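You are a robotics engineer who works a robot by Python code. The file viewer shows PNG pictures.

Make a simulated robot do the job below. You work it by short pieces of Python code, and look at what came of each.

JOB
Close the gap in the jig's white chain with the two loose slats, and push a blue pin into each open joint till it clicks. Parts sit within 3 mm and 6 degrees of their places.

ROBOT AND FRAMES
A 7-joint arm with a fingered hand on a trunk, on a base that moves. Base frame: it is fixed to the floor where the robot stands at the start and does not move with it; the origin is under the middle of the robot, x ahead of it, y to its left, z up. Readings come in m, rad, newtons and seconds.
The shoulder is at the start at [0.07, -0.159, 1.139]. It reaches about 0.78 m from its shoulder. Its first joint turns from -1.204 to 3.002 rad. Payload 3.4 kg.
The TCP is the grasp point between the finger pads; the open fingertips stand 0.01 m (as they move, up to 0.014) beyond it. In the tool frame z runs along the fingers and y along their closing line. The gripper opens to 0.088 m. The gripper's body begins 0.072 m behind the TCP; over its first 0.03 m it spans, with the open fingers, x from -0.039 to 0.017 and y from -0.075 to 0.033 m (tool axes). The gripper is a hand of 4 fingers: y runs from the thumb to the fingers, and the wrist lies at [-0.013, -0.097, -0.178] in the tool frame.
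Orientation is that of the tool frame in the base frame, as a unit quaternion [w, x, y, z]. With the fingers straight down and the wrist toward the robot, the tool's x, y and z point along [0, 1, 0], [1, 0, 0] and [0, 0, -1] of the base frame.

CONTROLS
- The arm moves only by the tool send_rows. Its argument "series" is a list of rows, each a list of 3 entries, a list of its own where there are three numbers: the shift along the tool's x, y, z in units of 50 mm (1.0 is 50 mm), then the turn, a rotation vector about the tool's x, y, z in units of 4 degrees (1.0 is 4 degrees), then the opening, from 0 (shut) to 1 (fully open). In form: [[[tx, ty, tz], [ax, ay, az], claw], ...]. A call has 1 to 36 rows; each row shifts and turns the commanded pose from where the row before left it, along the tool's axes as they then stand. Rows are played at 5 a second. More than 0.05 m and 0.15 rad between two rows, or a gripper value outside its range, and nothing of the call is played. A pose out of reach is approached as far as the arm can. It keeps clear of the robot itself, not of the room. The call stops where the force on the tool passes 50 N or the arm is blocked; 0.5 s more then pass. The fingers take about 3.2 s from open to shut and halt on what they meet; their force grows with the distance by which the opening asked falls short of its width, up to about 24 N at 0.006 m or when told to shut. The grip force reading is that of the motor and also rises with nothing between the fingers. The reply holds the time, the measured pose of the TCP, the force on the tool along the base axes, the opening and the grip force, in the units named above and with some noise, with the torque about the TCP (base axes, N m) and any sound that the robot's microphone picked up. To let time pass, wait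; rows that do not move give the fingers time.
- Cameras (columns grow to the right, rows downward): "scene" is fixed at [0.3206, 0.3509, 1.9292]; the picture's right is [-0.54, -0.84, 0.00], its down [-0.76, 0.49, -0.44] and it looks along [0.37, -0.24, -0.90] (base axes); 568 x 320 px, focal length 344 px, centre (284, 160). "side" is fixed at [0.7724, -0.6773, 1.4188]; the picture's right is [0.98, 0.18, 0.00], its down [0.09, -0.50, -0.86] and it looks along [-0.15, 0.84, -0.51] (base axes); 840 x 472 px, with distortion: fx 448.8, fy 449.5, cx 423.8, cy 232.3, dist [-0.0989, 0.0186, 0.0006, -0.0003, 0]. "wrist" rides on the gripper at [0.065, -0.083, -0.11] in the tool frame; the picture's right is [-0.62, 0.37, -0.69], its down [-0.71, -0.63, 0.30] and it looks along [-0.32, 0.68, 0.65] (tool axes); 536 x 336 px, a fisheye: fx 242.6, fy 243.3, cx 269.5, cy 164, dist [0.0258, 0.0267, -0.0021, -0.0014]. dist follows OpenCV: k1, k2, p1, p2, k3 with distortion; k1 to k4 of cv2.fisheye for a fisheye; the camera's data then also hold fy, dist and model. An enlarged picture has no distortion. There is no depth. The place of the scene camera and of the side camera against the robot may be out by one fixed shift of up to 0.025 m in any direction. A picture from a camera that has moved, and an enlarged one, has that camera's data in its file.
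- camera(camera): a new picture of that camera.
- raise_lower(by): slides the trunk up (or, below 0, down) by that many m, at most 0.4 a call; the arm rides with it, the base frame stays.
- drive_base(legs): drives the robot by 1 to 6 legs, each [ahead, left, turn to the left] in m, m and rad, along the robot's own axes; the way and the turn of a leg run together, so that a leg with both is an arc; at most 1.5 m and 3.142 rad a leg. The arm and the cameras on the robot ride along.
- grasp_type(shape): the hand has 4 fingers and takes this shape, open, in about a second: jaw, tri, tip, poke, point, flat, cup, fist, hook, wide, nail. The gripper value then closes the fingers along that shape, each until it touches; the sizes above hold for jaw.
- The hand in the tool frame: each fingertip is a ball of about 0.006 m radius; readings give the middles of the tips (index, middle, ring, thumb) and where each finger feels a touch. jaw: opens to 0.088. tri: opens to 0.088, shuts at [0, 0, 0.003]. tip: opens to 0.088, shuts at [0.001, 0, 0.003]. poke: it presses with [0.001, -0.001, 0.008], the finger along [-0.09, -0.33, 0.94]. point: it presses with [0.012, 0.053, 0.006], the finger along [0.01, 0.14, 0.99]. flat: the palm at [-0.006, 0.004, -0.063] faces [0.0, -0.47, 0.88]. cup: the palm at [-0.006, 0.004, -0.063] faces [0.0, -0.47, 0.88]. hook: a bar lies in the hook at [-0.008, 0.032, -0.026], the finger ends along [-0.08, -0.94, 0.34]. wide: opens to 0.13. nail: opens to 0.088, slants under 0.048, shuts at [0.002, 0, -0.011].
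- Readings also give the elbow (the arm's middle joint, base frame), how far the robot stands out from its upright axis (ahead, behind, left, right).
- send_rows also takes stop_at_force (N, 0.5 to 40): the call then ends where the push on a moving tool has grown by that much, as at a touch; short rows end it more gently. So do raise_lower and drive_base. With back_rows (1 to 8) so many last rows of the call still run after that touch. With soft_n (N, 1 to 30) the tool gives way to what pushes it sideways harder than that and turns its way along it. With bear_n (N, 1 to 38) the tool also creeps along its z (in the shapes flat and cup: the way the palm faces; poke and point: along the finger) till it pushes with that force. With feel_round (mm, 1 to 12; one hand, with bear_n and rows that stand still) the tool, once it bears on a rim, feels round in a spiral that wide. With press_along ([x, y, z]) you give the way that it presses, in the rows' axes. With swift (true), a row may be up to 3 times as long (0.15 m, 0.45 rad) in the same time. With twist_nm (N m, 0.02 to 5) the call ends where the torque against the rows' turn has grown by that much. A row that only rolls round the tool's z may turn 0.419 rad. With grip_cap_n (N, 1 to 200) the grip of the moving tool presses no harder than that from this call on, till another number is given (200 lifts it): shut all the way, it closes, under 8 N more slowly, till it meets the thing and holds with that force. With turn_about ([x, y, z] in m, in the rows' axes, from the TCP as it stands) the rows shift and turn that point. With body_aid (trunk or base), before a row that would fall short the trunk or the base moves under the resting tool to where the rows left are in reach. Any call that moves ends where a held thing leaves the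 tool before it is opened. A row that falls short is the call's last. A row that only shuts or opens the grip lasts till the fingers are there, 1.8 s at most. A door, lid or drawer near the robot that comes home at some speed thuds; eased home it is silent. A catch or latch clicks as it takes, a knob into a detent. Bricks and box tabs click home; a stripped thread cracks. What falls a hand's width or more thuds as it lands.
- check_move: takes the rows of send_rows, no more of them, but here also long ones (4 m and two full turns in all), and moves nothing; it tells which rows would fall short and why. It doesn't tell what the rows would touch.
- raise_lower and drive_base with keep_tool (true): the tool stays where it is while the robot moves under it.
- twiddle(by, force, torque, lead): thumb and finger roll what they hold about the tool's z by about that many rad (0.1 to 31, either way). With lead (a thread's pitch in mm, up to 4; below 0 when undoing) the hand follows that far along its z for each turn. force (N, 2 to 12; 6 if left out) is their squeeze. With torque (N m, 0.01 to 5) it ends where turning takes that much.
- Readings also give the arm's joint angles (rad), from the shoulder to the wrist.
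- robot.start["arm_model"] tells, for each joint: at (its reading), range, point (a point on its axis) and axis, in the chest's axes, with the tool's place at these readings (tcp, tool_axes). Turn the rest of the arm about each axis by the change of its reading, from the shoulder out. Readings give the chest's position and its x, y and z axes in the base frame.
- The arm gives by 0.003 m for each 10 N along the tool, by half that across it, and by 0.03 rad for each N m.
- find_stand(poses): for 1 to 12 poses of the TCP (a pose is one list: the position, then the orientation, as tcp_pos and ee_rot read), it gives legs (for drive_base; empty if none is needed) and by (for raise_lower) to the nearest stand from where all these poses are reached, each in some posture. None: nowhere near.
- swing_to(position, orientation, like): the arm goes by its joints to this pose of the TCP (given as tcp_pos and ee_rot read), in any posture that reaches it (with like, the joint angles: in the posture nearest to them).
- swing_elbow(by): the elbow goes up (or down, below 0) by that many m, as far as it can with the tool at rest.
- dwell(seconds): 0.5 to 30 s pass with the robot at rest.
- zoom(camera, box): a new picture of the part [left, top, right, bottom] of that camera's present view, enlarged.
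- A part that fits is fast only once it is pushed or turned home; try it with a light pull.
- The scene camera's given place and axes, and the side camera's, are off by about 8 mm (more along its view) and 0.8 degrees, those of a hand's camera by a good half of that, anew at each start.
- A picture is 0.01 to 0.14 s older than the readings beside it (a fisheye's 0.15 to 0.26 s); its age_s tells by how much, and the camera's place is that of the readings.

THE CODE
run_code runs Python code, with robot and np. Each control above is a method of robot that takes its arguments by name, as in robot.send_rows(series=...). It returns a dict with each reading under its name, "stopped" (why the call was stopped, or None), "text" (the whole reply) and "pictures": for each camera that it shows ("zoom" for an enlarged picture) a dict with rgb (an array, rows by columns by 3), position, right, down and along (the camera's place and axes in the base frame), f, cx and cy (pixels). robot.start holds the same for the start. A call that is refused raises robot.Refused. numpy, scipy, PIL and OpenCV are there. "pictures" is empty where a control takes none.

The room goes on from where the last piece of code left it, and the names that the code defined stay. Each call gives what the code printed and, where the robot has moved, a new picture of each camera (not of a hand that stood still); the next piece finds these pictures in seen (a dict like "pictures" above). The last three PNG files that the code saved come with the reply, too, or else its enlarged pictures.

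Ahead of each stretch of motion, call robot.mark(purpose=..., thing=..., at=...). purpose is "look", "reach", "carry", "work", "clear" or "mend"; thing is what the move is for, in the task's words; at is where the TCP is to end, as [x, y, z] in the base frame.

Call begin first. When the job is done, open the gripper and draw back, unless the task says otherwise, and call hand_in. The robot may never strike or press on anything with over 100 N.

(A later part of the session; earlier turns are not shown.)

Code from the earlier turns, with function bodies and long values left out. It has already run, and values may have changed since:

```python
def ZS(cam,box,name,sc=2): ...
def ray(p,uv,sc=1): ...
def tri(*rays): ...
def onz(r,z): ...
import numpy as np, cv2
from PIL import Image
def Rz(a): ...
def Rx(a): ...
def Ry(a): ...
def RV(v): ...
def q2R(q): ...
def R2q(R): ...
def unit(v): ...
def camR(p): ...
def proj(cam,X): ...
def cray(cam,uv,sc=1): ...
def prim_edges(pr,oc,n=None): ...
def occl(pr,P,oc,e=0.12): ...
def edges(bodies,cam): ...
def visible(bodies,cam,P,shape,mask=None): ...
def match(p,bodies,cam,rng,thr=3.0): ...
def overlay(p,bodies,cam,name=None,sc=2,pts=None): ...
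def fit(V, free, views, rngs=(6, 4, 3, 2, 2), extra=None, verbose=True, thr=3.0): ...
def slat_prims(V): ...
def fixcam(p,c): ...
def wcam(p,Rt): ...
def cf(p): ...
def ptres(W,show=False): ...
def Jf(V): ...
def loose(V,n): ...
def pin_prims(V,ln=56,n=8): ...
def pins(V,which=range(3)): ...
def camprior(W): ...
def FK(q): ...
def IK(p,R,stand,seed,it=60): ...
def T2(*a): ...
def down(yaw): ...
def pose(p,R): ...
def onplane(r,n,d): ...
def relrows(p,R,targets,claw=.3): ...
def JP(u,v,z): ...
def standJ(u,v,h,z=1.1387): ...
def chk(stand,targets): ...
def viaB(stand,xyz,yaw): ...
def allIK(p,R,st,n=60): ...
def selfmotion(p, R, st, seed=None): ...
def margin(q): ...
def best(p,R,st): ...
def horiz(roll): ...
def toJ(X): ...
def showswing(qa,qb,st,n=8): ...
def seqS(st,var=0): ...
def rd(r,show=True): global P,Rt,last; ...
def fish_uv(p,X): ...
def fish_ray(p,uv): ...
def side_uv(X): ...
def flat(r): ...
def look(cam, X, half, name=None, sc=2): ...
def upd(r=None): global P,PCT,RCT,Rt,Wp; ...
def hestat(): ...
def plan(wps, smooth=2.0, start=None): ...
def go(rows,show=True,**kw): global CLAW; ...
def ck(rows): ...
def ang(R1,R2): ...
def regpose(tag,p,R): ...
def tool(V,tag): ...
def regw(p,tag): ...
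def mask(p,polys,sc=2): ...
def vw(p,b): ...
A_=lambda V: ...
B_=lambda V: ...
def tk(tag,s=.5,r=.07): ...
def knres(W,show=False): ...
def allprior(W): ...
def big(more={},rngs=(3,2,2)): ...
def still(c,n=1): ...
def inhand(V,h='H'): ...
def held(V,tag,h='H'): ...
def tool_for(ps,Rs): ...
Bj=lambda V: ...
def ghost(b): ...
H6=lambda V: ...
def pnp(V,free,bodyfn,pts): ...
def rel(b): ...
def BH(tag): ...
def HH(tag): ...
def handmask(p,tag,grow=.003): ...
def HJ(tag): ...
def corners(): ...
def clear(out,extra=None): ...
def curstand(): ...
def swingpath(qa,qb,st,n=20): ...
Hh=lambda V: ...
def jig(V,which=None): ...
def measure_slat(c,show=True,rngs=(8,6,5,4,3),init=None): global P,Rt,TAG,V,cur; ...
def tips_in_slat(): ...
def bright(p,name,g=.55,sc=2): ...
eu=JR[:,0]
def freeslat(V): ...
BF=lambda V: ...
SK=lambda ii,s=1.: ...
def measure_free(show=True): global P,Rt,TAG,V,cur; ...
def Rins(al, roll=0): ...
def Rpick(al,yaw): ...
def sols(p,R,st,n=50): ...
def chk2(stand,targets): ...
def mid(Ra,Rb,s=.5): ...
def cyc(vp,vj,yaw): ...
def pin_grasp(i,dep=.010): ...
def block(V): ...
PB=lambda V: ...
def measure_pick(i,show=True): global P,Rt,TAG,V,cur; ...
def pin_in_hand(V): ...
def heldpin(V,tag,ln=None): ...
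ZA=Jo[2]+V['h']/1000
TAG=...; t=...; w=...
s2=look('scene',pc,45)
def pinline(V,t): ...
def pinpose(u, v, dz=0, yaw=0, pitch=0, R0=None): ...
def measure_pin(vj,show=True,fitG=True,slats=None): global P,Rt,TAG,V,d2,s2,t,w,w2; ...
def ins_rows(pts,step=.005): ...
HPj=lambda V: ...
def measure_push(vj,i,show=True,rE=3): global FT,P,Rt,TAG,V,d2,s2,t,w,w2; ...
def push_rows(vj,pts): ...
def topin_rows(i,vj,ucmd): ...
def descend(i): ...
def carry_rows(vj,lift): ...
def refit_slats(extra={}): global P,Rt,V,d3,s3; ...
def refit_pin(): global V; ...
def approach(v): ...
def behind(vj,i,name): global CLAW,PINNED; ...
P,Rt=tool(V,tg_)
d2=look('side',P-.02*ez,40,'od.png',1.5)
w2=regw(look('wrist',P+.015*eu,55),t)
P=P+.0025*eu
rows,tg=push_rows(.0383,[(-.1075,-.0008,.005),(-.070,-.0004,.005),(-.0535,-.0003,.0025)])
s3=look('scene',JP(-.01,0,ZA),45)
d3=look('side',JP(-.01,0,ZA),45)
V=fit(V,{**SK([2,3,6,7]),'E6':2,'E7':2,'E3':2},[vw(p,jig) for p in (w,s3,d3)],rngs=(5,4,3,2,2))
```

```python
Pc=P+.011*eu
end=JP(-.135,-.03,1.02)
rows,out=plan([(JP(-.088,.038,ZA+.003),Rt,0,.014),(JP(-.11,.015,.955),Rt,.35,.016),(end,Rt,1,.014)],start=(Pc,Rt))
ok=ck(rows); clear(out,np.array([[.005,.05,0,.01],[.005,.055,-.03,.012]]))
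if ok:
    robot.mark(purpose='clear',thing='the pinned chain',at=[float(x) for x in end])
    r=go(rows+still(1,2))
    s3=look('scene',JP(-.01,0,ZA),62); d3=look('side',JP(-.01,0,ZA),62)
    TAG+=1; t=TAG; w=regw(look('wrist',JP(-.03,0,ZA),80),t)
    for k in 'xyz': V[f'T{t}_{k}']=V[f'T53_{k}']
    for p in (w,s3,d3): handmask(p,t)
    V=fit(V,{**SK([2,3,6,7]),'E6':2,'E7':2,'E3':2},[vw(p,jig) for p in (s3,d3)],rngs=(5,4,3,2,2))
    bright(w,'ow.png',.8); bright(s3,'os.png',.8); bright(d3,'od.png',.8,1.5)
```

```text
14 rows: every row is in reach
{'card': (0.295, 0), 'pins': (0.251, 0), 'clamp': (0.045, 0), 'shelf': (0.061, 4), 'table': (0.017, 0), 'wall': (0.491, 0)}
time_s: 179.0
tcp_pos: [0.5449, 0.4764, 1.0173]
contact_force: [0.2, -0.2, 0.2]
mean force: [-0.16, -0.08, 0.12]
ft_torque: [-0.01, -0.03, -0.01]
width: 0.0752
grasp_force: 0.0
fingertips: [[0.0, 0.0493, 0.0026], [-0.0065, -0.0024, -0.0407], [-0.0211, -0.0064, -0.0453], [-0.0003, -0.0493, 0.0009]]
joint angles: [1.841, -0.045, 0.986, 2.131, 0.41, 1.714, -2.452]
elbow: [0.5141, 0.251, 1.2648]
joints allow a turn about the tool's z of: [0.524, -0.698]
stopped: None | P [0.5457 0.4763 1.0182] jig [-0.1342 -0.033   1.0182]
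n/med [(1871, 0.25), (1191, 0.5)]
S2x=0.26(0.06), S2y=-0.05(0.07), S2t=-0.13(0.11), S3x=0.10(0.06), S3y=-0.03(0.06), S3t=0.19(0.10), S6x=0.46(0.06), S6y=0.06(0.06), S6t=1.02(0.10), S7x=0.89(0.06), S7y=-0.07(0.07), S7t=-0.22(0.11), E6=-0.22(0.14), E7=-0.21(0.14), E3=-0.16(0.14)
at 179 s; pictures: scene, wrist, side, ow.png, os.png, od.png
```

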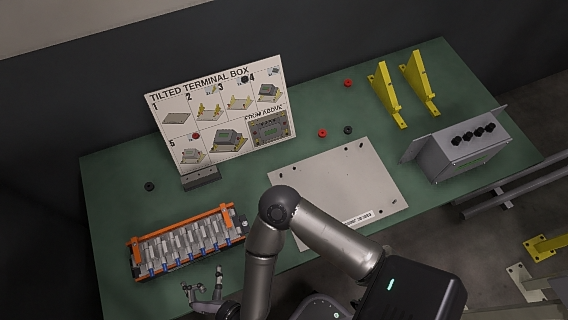

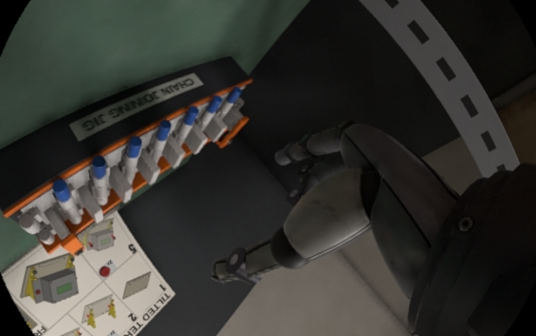

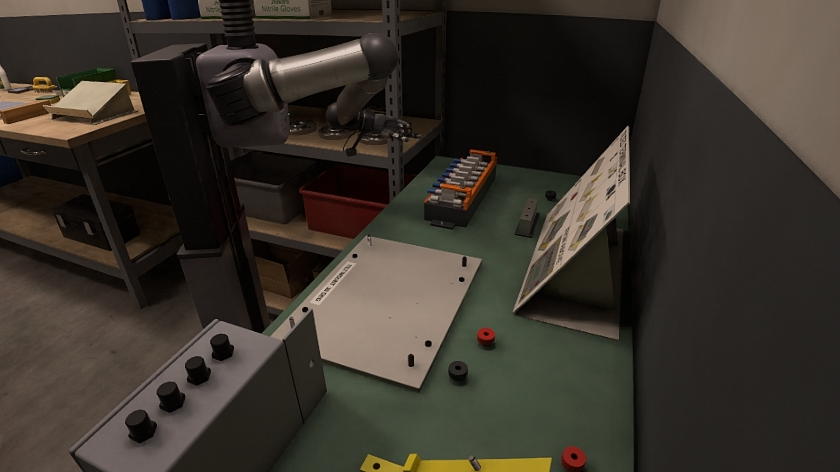

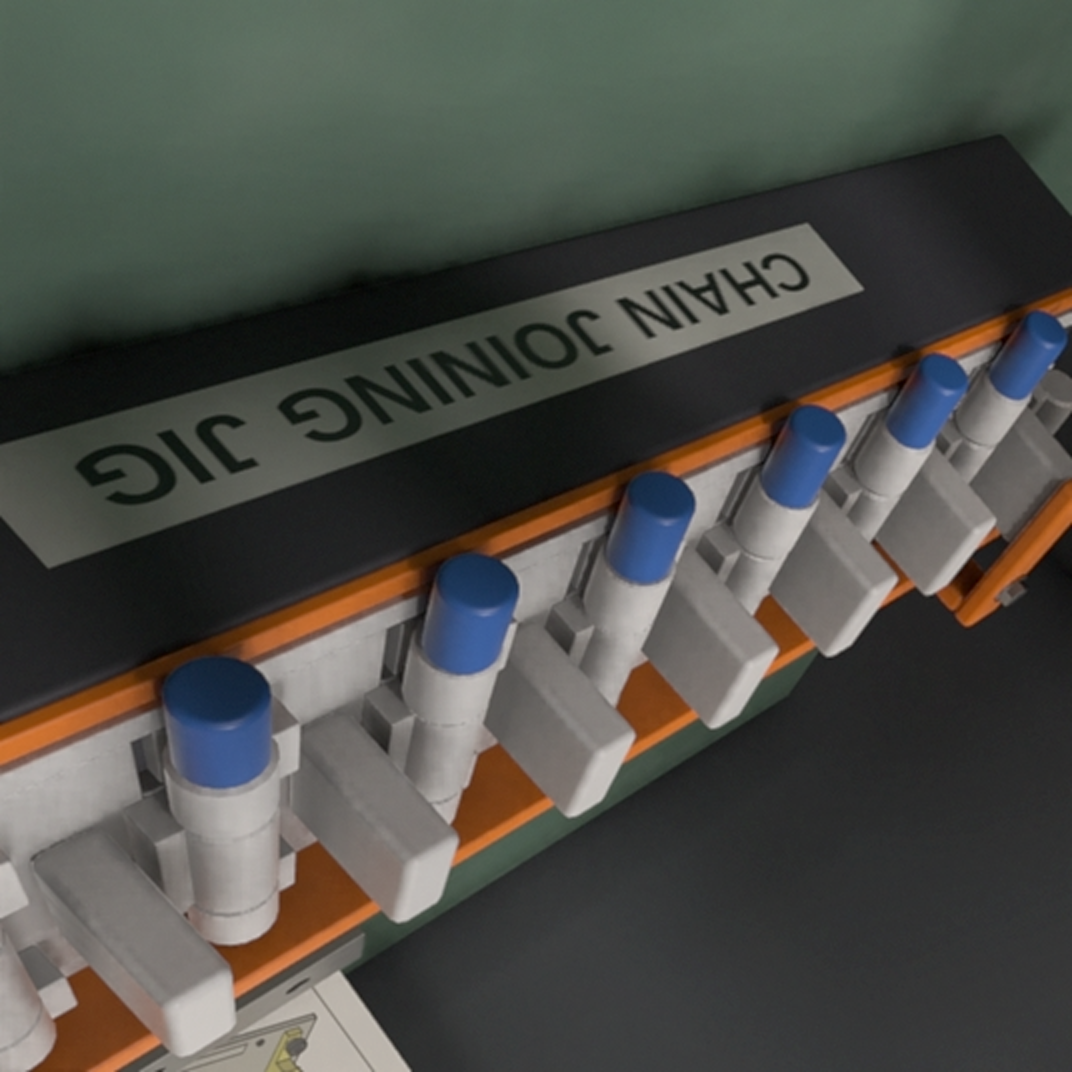

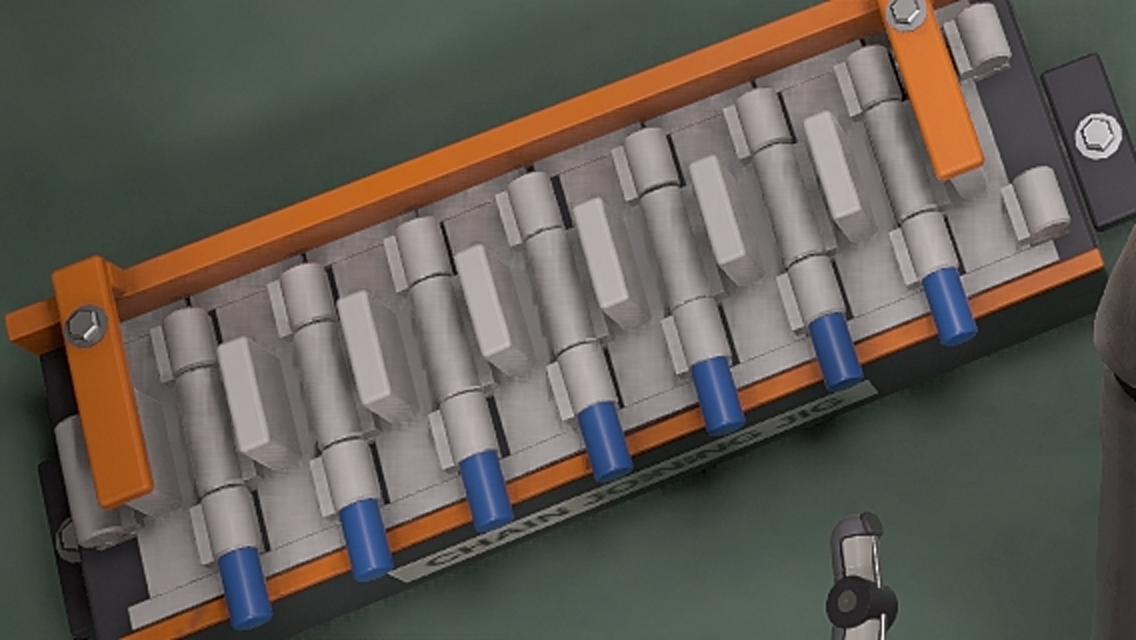

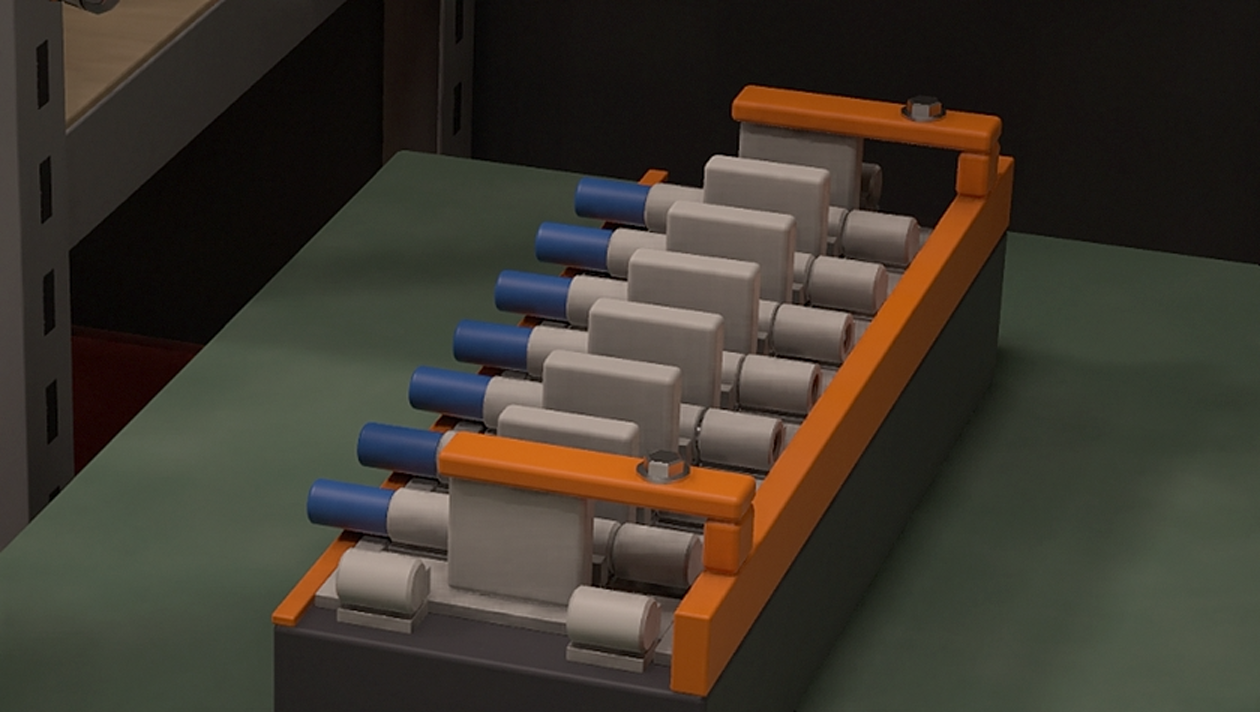

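```python
for cam in ('scene','side'):
    a=robot.start['pictures'][cam]['rgb']; b=robot.camera(camera=cam)['pictures'][cam]['rgb']
    df=np.clip(np.abs(a.astype(int)-b.astype(int))*4,0,255).astype(np.uint8)
    im=np.vstack([a,b,df]); 
    if cam=='scene': im=cv2.resize(im,None,fx=1.4,fy=1.4)
    Image.fromarray(im).save(f'cmp_{cam}.png')
```

```text
at 182 s; pictures: cmp_scene.png, cmp_side.png
```

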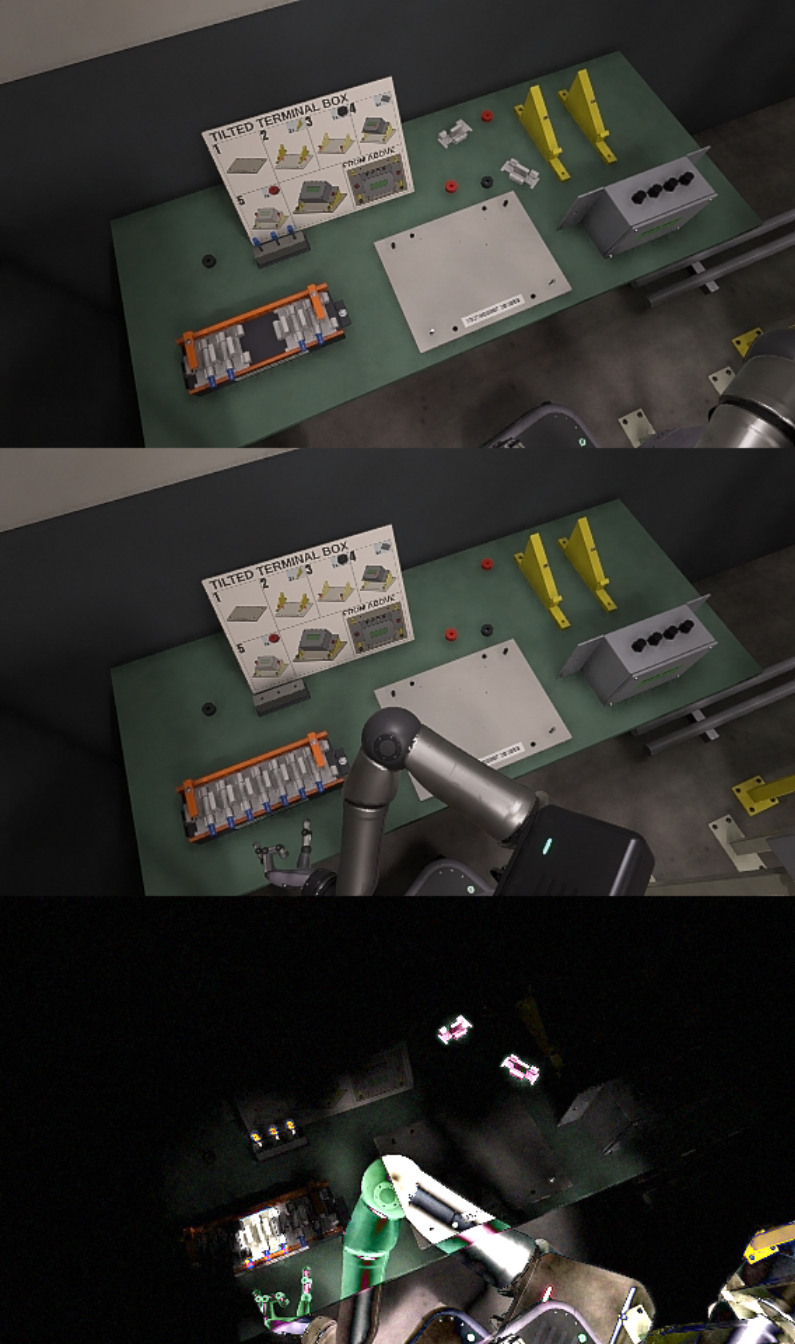

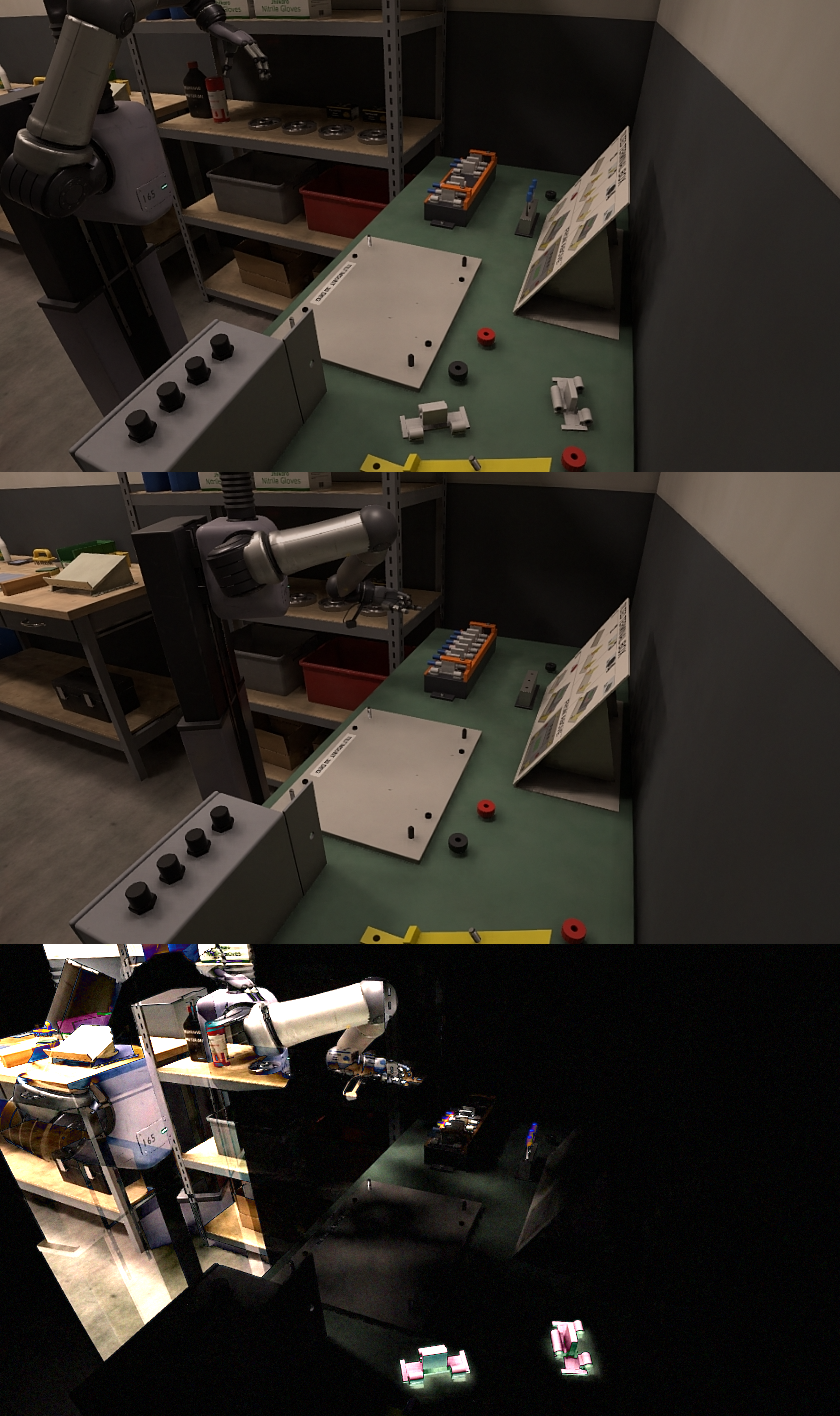

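Request:
hand_in()

```text
Handed in.
```

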